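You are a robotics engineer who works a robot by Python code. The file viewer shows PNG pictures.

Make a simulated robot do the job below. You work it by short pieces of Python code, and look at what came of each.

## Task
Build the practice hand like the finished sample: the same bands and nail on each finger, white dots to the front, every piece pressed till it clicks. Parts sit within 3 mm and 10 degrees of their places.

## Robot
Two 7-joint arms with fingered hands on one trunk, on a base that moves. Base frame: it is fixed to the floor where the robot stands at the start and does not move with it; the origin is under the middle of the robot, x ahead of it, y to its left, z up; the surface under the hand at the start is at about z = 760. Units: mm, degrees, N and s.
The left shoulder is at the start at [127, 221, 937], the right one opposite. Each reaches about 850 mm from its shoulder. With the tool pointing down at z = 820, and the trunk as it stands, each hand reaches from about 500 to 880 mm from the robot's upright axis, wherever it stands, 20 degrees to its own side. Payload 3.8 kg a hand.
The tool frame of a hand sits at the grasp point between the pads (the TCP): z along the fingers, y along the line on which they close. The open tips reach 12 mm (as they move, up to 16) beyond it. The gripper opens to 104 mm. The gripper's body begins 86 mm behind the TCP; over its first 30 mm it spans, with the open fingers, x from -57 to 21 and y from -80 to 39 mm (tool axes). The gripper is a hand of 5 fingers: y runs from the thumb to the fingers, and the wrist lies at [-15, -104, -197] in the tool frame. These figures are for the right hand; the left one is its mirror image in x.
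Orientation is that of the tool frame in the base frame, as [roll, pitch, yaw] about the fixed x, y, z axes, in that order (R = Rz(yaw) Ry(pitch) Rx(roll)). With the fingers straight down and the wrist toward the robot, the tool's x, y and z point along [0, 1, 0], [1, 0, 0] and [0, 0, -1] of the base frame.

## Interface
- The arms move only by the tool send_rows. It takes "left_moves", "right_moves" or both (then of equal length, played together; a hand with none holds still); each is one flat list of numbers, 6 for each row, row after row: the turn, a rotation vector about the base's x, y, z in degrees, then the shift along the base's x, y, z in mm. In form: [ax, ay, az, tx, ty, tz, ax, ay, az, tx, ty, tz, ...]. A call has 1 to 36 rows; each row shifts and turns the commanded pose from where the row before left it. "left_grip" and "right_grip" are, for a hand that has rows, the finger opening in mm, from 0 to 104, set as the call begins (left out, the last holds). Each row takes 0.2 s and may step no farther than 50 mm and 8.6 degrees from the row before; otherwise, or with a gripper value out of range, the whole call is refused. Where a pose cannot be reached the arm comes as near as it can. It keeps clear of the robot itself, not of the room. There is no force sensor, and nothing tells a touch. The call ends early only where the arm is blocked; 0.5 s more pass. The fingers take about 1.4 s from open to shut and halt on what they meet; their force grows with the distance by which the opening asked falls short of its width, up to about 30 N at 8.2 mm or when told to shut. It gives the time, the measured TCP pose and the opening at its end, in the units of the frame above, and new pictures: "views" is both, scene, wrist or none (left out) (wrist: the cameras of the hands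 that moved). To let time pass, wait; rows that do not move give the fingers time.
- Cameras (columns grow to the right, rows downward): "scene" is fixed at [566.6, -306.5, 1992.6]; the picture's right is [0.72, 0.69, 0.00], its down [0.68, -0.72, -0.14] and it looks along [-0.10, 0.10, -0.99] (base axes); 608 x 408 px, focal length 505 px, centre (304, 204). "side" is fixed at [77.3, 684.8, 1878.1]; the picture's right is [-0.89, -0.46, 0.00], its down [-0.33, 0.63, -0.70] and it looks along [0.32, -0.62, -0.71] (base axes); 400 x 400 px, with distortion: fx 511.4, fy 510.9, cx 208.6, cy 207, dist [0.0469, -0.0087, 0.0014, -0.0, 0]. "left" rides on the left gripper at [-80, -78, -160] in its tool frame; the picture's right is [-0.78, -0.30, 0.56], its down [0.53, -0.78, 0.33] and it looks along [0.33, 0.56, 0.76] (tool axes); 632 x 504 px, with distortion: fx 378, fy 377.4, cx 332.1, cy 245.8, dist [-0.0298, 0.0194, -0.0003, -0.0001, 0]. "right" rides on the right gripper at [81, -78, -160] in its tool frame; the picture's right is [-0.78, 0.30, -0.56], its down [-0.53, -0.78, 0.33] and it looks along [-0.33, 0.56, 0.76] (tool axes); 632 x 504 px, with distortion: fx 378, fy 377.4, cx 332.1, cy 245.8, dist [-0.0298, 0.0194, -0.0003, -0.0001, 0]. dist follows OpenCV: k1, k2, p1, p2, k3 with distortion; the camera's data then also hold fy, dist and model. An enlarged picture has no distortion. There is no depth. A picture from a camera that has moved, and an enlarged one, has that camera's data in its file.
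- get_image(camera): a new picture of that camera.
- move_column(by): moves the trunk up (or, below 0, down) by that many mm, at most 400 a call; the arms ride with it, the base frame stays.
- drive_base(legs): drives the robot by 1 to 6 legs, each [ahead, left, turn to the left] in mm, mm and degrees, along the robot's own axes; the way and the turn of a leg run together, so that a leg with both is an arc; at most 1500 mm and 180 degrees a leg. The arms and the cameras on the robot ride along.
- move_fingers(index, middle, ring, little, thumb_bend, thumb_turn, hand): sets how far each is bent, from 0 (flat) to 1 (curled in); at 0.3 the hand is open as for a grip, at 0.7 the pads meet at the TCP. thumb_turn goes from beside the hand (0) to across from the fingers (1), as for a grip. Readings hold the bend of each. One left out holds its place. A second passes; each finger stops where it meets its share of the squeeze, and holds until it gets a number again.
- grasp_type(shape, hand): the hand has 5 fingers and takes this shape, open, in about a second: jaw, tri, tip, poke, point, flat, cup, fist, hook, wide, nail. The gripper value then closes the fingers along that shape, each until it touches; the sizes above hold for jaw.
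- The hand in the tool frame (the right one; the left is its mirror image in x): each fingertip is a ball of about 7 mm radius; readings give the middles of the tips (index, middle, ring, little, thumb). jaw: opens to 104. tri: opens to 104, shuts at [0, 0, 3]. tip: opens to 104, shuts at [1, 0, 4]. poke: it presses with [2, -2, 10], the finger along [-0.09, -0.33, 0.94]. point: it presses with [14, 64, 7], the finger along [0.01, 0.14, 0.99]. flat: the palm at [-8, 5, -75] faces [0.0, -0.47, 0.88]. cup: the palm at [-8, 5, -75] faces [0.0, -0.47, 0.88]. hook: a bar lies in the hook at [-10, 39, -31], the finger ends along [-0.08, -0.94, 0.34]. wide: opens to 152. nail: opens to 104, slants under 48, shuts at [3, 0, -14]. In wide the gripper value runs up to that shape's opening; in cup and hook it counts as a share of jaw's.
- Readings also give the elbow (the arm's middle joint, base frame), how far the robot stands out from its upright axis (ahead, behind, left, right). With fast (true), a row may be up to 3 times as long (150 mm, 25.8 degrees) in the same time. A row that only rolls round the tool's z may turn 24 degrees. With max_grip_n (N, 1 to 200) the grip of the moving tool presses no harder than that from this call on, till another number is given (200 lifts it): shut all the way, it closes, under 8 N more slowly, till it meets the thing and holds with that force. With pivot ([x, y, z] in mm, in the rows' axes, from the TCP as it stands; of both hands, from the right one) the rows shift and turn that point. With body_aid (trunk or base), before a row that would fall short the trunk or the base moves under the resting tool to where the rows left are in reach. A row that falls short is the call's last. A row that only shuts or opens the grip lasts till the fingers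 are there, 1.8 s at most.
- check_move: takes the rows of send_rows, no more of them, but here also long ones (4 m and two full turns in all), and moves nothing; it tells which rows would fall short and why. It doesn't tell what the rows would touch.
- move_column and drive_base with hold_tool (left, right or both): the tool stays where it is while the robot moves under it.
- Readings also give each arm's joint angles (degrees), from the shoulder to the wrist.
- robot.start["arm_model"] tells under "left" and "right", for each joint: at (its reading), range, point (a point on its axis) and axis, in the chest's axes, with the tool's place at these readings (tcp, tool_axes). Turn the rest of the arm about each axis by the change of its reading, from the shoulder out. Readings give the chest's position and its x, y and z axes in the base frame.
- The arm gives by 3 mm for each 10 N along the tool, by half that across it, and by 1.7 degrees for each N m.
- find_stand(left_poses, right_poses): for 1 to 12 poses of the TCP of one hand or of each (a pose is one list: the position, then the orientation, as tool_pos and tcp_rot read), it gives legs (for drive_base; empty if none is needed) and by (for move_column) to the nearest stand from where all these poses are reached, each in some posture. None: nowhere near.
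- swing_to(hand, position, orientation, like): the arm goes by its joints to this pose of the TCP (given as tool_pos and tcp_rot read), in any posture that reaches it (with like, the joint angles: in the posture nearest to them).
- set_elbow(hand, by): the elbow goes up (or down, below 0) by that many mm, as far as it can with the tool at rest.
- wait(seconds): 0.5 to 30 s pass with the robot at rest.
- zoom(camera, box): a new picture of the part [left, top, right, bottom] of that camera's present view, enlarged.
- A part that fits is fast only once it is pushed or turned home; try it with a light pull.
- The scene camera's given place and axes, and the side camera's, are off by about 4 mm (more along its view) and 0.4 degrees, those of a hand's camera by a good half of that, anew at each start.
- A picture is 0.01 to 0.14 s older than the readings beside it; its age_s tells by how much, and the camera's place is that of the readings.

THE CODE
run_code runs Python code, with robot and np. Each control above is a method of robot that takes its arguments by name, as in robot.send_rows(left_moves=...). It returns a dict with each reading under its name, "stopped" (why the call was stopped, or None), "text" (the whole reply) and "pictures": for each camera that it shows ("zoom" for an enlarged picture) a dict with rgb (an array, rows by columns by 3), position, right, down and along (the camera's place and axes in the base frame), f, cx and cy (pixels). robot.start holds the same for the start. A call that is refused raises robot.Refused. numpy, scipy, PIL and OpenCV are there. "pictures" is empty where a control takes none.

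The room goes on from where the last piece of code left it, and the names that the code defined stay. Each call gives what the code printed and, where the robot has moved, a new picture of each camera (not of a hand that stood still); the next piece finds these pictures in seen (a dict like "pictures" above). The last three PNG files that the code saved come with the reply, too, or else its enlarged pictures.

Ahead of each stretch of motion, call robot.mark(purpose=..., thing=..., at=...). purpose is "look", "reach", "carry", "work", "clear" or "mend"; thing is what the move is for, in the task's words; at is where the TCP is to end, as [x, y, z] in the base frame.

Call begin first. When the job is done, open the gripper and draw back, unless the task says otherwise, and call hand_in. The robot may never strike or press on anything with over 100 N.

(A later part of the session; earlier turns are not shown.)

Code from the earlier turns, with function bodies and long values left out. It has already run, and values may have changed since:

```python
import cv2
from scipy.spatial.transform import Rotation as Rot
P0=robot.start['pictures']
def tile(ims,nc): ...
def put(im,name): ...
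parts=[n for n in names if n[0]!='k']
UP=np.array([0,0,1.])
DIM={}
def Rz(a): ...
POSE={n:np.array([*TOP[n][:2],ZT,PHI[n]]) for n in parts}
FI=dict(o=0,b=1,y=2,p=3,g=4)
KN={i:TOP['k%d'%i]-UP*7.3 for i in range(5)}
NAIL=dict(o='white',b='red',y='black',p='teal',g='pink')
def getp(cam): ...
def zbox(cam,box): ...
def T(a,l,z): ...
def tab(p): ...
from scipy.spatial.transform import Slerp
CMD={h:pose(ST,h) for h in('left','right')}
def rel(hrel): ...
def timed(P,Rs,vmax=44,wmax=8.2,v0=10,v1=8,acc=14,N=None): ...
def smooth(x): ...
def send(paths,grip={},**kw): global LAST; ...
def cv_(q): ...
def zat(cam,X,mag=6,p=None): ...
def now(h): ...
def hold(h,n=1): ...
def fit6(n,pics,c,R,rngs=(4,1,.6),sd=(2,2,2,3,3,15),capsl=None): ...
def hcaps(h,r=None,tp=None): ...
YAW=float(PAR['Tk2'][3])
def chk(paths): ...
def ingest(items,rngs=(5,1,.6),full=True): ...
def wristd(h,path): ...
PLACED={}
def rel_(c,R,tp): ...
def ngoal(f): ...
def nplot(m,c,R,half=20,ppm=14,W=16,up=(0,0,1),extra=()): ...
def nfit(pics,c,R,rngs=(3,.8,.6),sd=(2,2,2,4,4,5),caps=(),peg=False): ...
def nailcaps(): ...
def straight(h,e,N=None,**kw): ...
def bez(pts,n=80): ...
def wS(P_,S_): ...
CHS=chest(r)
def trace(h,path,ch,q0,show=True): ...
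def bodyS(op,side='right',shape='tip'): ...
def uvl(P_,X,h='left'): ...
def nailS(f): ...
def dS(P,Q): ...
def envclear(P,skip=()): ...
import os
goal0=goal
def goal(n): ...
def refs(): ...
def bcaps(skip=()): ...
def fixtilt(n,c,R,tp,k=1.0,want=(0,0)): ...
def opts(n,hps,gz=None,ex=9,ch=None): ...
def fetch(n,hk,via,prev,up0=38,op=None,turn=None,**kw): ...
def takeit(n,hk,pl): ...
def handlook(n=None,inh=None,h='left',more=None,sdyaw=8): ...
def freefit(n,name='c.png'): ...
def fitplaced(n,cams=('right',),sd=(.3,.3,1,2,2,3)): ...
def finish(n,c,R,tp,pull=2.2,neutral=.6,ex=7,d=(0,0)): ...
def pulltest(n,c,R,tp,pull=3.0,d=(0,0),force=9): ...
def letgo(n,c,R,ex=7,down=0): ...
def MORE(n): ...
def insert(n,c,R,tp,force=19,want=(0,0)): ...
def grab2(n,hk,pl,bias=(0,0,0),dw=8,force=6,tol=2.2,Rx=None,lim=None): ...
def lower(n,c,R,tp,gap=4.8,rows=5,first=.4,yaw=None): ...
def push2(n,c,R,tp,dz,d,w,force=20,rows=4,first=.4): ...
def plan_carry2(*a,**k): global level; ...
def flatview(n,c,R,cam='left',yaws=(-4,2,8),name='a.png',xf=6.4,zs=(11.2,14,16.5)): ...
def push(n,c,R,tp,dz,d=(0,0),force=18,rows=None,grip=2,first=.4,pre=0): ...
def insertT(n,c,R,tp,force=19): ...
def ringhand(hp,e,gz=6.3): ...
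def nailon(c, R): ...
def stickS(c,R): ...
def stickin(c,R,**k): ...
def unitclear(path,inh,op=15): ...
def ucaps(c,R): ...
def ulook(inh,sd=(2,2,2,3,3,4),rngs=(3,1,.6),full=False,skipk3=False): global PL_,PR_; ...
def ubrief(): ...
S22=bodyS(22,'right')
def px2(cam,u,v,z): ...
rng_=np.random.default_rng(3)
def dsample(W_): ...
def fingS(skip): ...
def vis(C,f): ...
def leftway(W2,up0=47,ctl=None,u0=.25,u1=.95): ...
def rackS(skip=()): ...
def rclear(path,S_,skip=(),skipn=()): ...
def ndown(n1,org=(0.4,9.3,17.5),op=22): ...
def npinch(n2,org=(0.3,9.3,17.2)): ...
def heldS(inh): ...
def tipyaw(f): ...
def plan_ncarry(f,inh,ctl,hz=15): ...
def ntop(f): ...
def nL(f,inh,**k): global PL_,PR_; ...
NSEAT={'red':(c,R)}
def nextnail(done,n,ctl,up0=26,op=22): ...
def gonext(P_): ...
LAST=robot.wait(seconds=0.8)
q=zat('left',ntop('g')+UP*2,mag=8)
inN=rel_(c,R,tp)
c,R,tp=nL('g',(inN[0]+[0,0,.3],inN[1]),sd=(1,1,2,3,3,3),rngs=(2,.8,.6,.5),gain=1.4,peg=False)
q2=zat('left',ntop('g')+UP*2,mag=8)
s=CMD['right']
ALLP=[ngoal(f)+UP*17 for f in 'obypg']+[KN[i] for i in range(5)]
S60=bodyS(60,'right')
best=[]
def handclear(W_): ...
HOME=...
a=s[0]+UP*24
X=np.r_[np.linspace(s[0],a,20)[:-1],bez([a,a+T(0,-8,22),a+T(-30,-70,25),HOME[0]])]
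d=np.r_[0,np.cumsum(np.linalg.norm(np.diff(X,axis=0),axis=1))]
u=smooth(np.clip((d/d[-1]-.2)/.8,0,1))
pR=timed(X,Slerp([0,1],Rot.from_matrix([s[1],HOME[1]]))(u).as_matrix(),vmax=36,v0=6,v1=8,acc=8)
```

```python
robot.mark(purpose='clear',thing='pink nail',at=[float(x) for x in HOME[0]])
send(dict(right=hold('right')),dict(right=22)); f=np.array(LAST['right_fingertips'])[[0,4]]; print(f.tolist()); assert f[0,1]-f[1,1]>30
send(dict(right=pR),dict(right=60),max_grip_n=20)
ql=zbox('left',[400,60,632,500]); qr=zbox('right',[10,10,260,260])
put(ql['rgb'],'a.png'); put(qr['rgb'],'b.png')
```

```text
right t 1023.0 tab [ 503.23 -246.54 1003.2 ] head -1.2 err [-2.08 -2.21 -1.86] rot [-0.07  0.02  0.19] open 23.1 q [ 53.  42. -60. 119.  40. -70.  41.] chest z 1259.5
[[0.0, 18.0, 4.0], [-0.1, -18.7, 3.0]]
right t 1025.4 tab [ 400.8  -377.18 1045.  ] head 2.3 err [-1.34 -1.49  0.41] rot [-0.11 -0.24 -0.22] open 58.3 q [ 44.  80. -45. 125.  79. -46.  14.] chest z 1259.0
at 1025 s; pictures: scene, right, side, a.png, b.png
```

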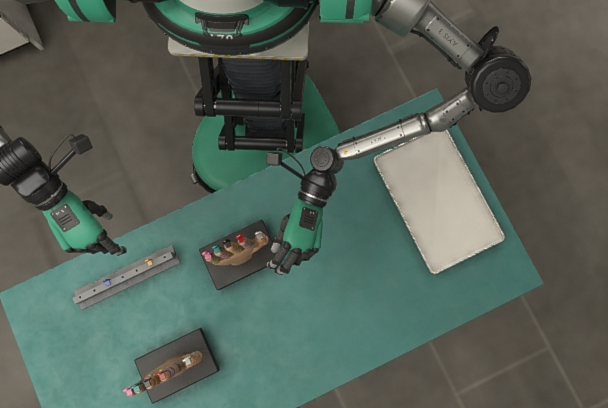

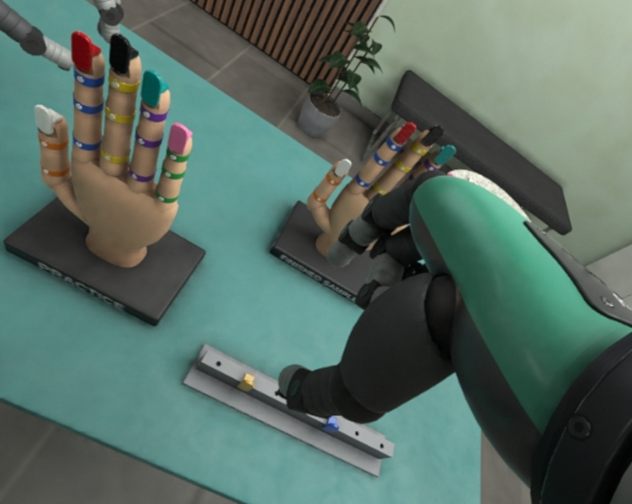

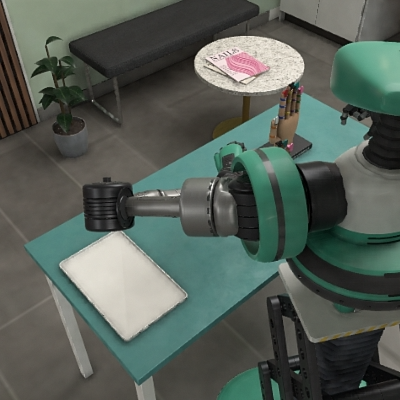

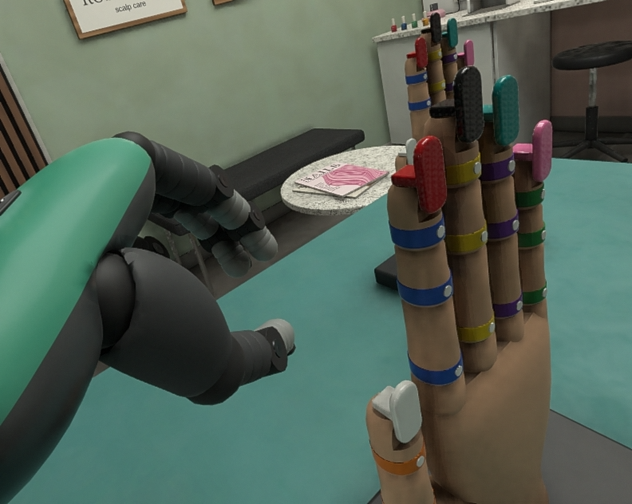

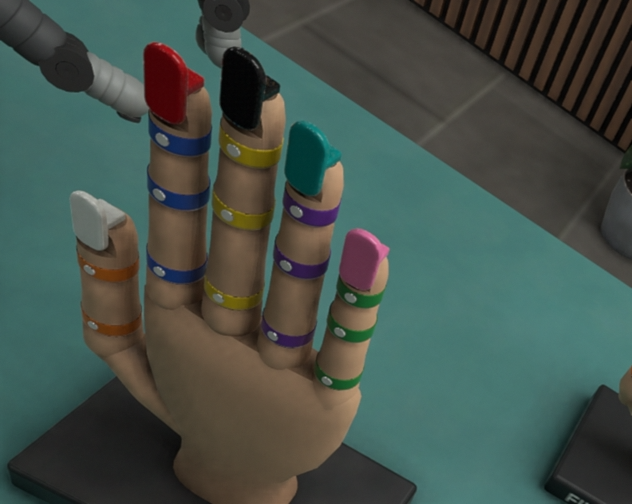

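```python
PL_=getp('left'); PR_=getp('right'); hc=hcaps('left',tp=now('left'))+hcaps('right',tp=now('right')); it=[]
for cam,p in(('left',PL_),('right',PR_)):
    for kk in ['oP','oT','bP','yP','gP','bM','gM','yM']: it.append((kk,zat(cam,POSE[kk][:3]+UP*(DIM[kk]['L']*.5+3),p=p,mag=5.5),hc+bcaps((kk,'k%d'%FI[kk[0]]))+nailcaps()))
ingest(it,rngs=(4,1,.6),full=False); ims=[]; FIN={}
for n in [f+k for f in 'obypg' for k in 'PMT' if f+k in parts]:
    g=goal0(n); qs=[zat(cam,g+UP*DIM[n]['L']*.45,p=p,mag=6) for cam,p in(('left',PL_),('right',PR_))]
    c_,R_,x,s_,ms=fit6(n,[cv_(q) for q in qs if q is not None],goal(n),Rz(YAW),(2,1,.6),(1,1,1,1.5,1.5,5),hc+bcaps((n,'k%d'%FI[n[0]]))+nailcaps())
    FIN[n]=(c_,R_); print(n,'off',tab(c_-g),'turn',tab(np.degrees(Rot.from_matrix(R_@Rz(YAW).T).as_rotvec())).round(1))
for f in 'obypg':
    g=goal0(f+'T')+UP*DIM[f+'T']['L']; qs=[zat(cam,g+Rz(YAW)@[4,0,3],p=p,mag=6) for cam,p in(('left',PL_),('right',PR_))]
    PLACED.pop(NAIL[f]); oc=nailcaps()+bcaps((f+'T',f+'M',f+'P')); PLACED[NAIL[f]]=True
    c_,R_,x,s_,ms=nfit([cv_(q) for q in qs if q is not None],ntop(f),Rz(POSE[f+'T'][3]),(1.5,.8,.6,.5),(1,1,1,3,3,3),oc,peg=False)
    cT,RT=FIN[f+'T']; print(NAIL[f],'off',tab(c_-g),'above its tip %.2f'%(c_-cT-RT@UP*DIM[f+'T']['L'])[2],'turn',tab(np.degrees(Rot.from_matrix(R_@Rz(YAW).T).as_rotvec())).round(1))
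    ims+=[np.clip(nplot(m,c_,R_,20,9,18)*1.3,0,255).astype(np.uint8) for m in ms]
put(tile(ims[0::2]+ims[1::2],5),'a.png')
```

```text
Vleft[ 375.2 -199.1 1072.1] [ 0.08  1.74  0.42  0.04  0.09 -0.12]
Vright[ 162.8 -406.2 1200.4] [ 0.79 -0.53 -0.42 -0.03  0.06 -0.  ]
oP off [-0.09 -0.01 -0.11] turn [ 0.1  0.3 -0.4]
oT off [-0.05 -0.08 -0.42] turn [-0.1  0.4  0.9]
bP off [-0.07  0.04 -0.13] turn [-0.1  0.   0.7]
bM off [-0.16  0.06 -0.3 ] turn [-0.1  0.4 -1.8]
bT off [-0.03  0.1  -0.52] turn [-0.2  0.5  2.5]
yP off [ 0.02  0.17 -0.08] turn [ 0.3 -0.   2.4]
yM off [ 0.14 -0.01 -0.45] turn [0.4 0.2 3.2]
yT off [ 0.15 -0.16 -0.62] turn [0.6 0.5 1.1]
pP off [ 0.22  0.16 -0.11] turn [ 0.1 -0.5 -3.3]
pM off [-0.08  0.17 -0.43] turn [-0.2  0.3 -1.9]
pT off [ 0.08  0.33 -0.71] turn [-0.3  0.4 -0.9]
gP off [ 0.24 -0.01 -0.27] turn [-0.3 -0.5  0.5]
gM off [ 0.06  0.24 -0.36] turn [ 0.  -0.9  0.6]
gT off [-0.2   0.33 -0.55] turn [ 0.2 -1.4  3.8]
white off [-0.06 -0.05 -0.26] above its tip 0.17 turn [ 0.2  0.  -0.5]
red off [ 0.25 -0.07 -0.6 ] above its tip -0.08 turn [0.1 0.4 1.7]
black off [ 0.34 -0.6  -0.6 ] above its tip 0.02 turn [ 0.4 -0.1 -0.2]
teal off [ 0.26  0.32 -0.76] above its tip -0.05 turn [-0.3  0.1 -2.3]
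pink off [-0.72  0.12 -0.33] above its tip 0.22 turn [-0.6 -1.1  2.7]
at 1025 s; pictures: a.png
```

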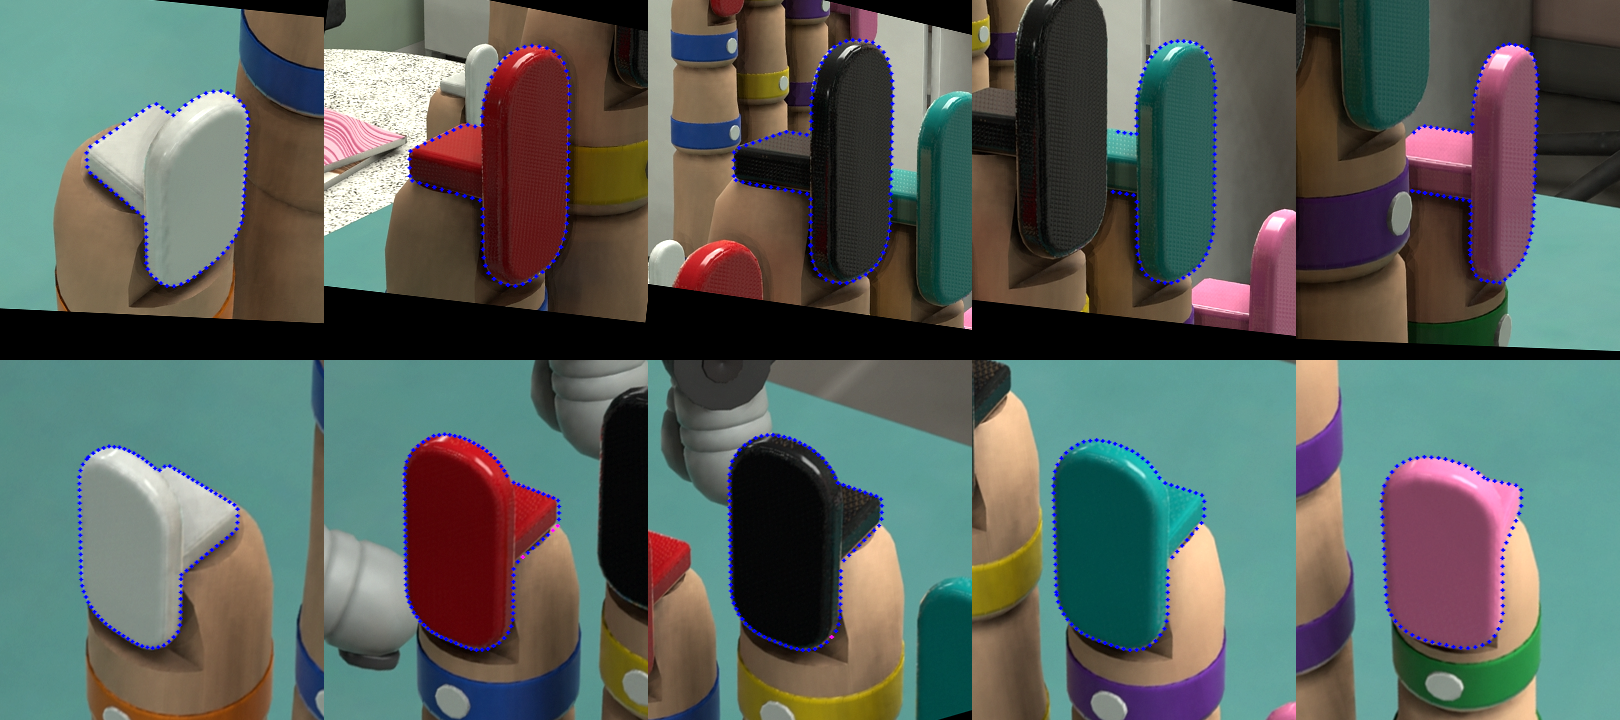

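```python
SL60=bodyS(60,'left','tri'); s=CMD['left']; o=[]
for da in range(-60,61,20):
    for dl in range(60,161,20):
        for dz in range(-60,61,30):
            e=(s[0]+T(da,dl,dz),s[1]); wd=wristd('left',[e,((e[0]+s[0])/2,s[1])]).min(); hc_=handclear(wS(e,SL60))
            if wd>290 and hc_>115: o.append((np.linalg.norm([da,dl,dz])+.5*da,da,dl,dz,round(wd),round(hc_)))
o.sort(); print(o[:6])
_,da,dl,dz,_,_=o[0]; pL=straight('left',(s[0]+T(da,dl,dz),s[1]),vmax=34,v0=8,v1=8,acc=9)
print([round(handclear(wS(x,SL60))) for x in [s]+pL],chk(dict(left=pL)),trace('left',pL,CHS,LAST['left_joint angles'])[-1])
```

```text
[(np.float64(104.4030650891055), 0, 100, 30, 292, 120), (np.float64(111.6552506059644), -20, 120, 0, 296, 127), (np.float64(111.9803902718557), 20, 80, 60, 294, 123), (np.float64(111.9803902718557), 20, 100, 0, 326, 119), (np.float64(113.8083151964686), 40, 60, 60, 316, 116), (np.float64(114.33981132056604), 40, 80, 30, 327, 120)]
[29, 37, 53, 76, 95, 110, 120] True ([82.0, 85.0, -121.0, 135.0, -43.0, -38.0, 140.0], [538.0, 254.0, 1238.0])
at 1025 s; pictures: scene, side
```

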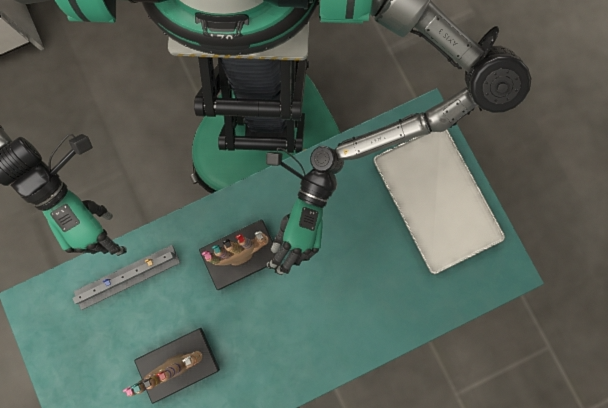

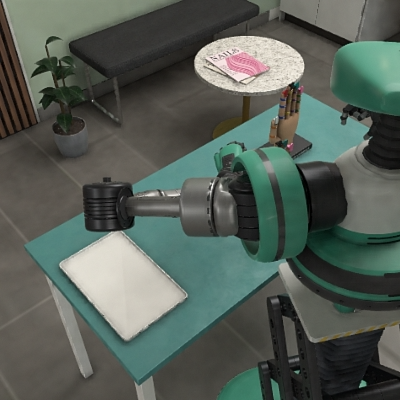

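```python
pL=straight('left',(s[0]+T(10,110,15),s[1]),vmax=34,v0=8,v1=8,acc=9); print(wristd('left',pL).round(),round(handclear(wS(pL[-1],SL60)))); assert chk(dict(left=pL))
robot.mark(purpose='clear',thing='practice hand',at=[float(x) for x in pL[-1][0]])
send(dict(left=pL),dict(left=60),max_grip_n=20)
now_=getp('scene')['rgb']; put(cv2.resize(tile([P0['scene']['rgb'],now_],2),None,fx=1.5,fy=1.5,interpolation=cv2.INTER_CUBIC),'a.png')
qa=zat('right',KN[2]+UP*30,mag=2.2); qb=zat('left',T(680,-447,950),mag=4)
put(tile([qa['rgb']]+([qb['rgb']] if qb is not None else []),2),'b.png'); print(LAST['left_opening'],LAST['right_opening'])
```

```text
[338. 329. 319. 313. 309. 308.] 129
left t 1027.0 tab [577.56 -17.47 980.  ] head -25.0 err [-2.76  0.6  -0.28] rot [ 0.   -0.13 -0.18] open 58.0 q [  62.   86. -102.  133.  -48.  -36.  142.] chest z 1259.0
58.0 58.3
at 1027 s; pictures: scene, left, side, a.png, b.png
```

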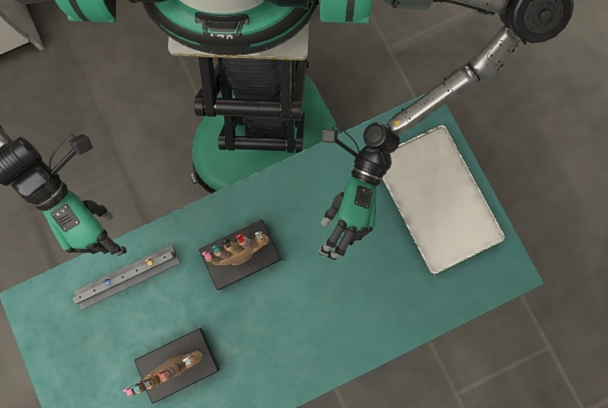

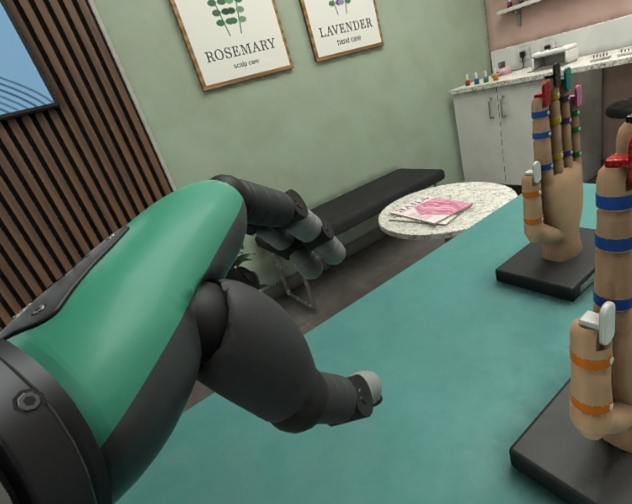

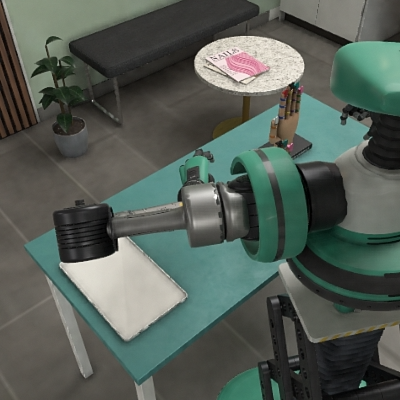

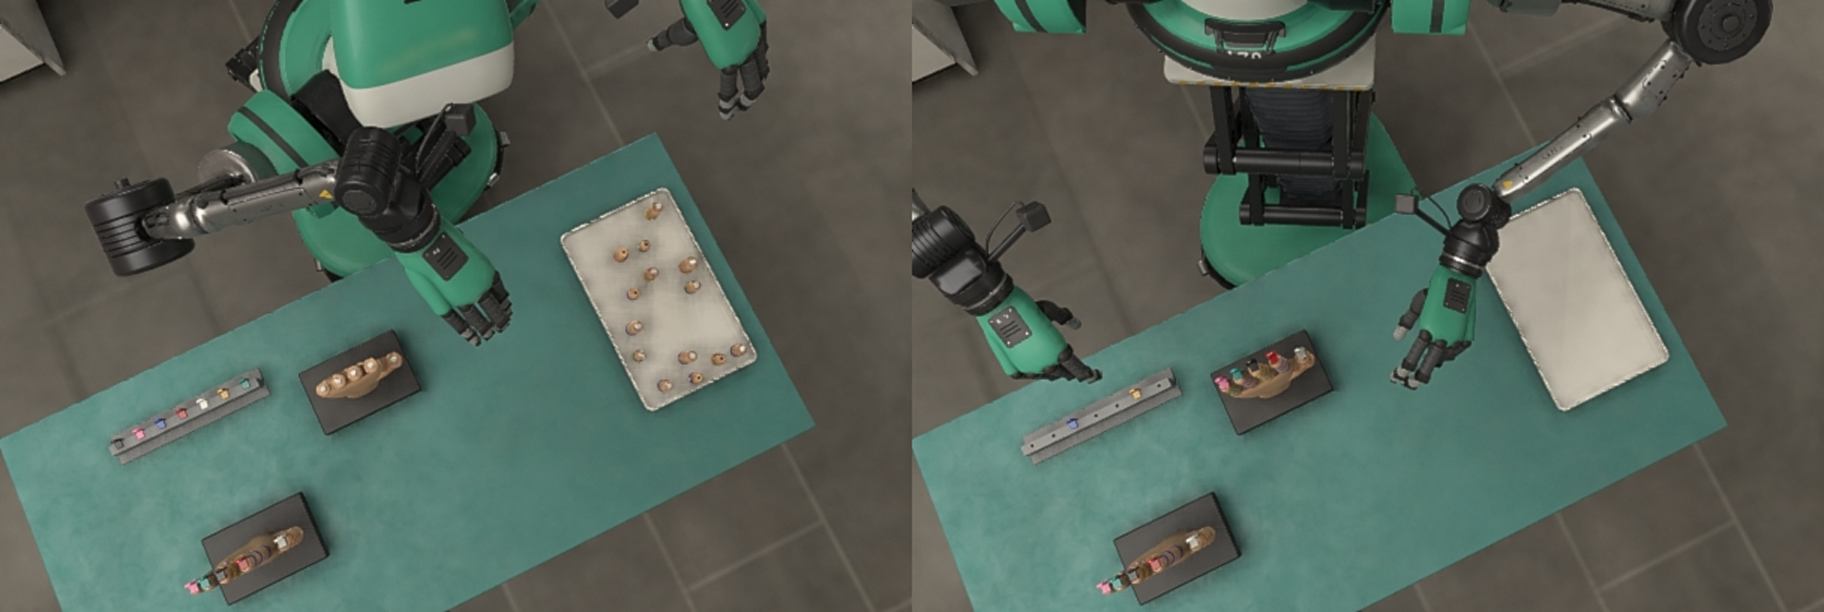

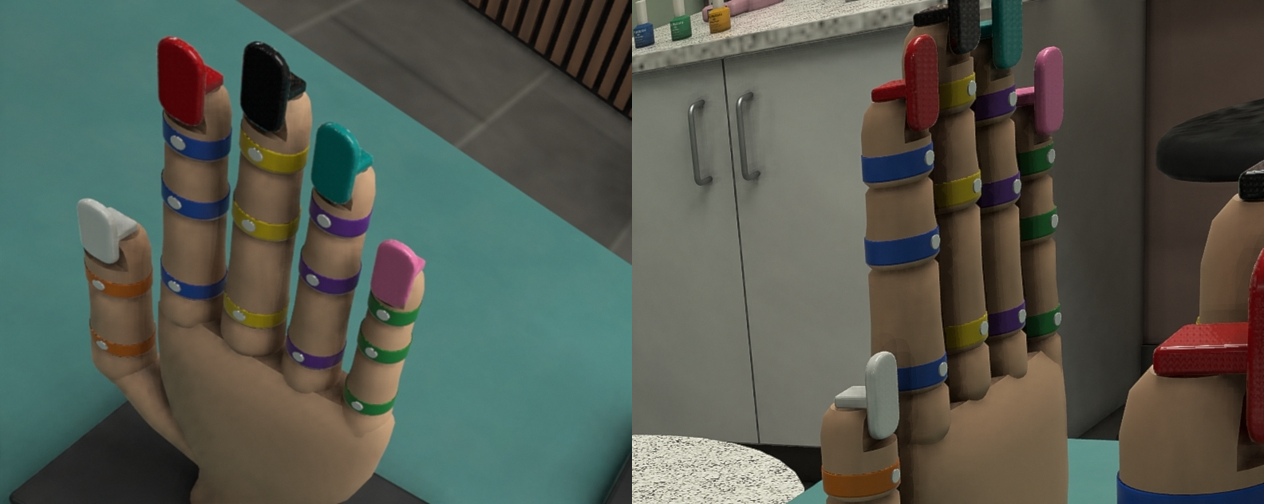

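Request:
hand_in()

```text
Handed in.
```

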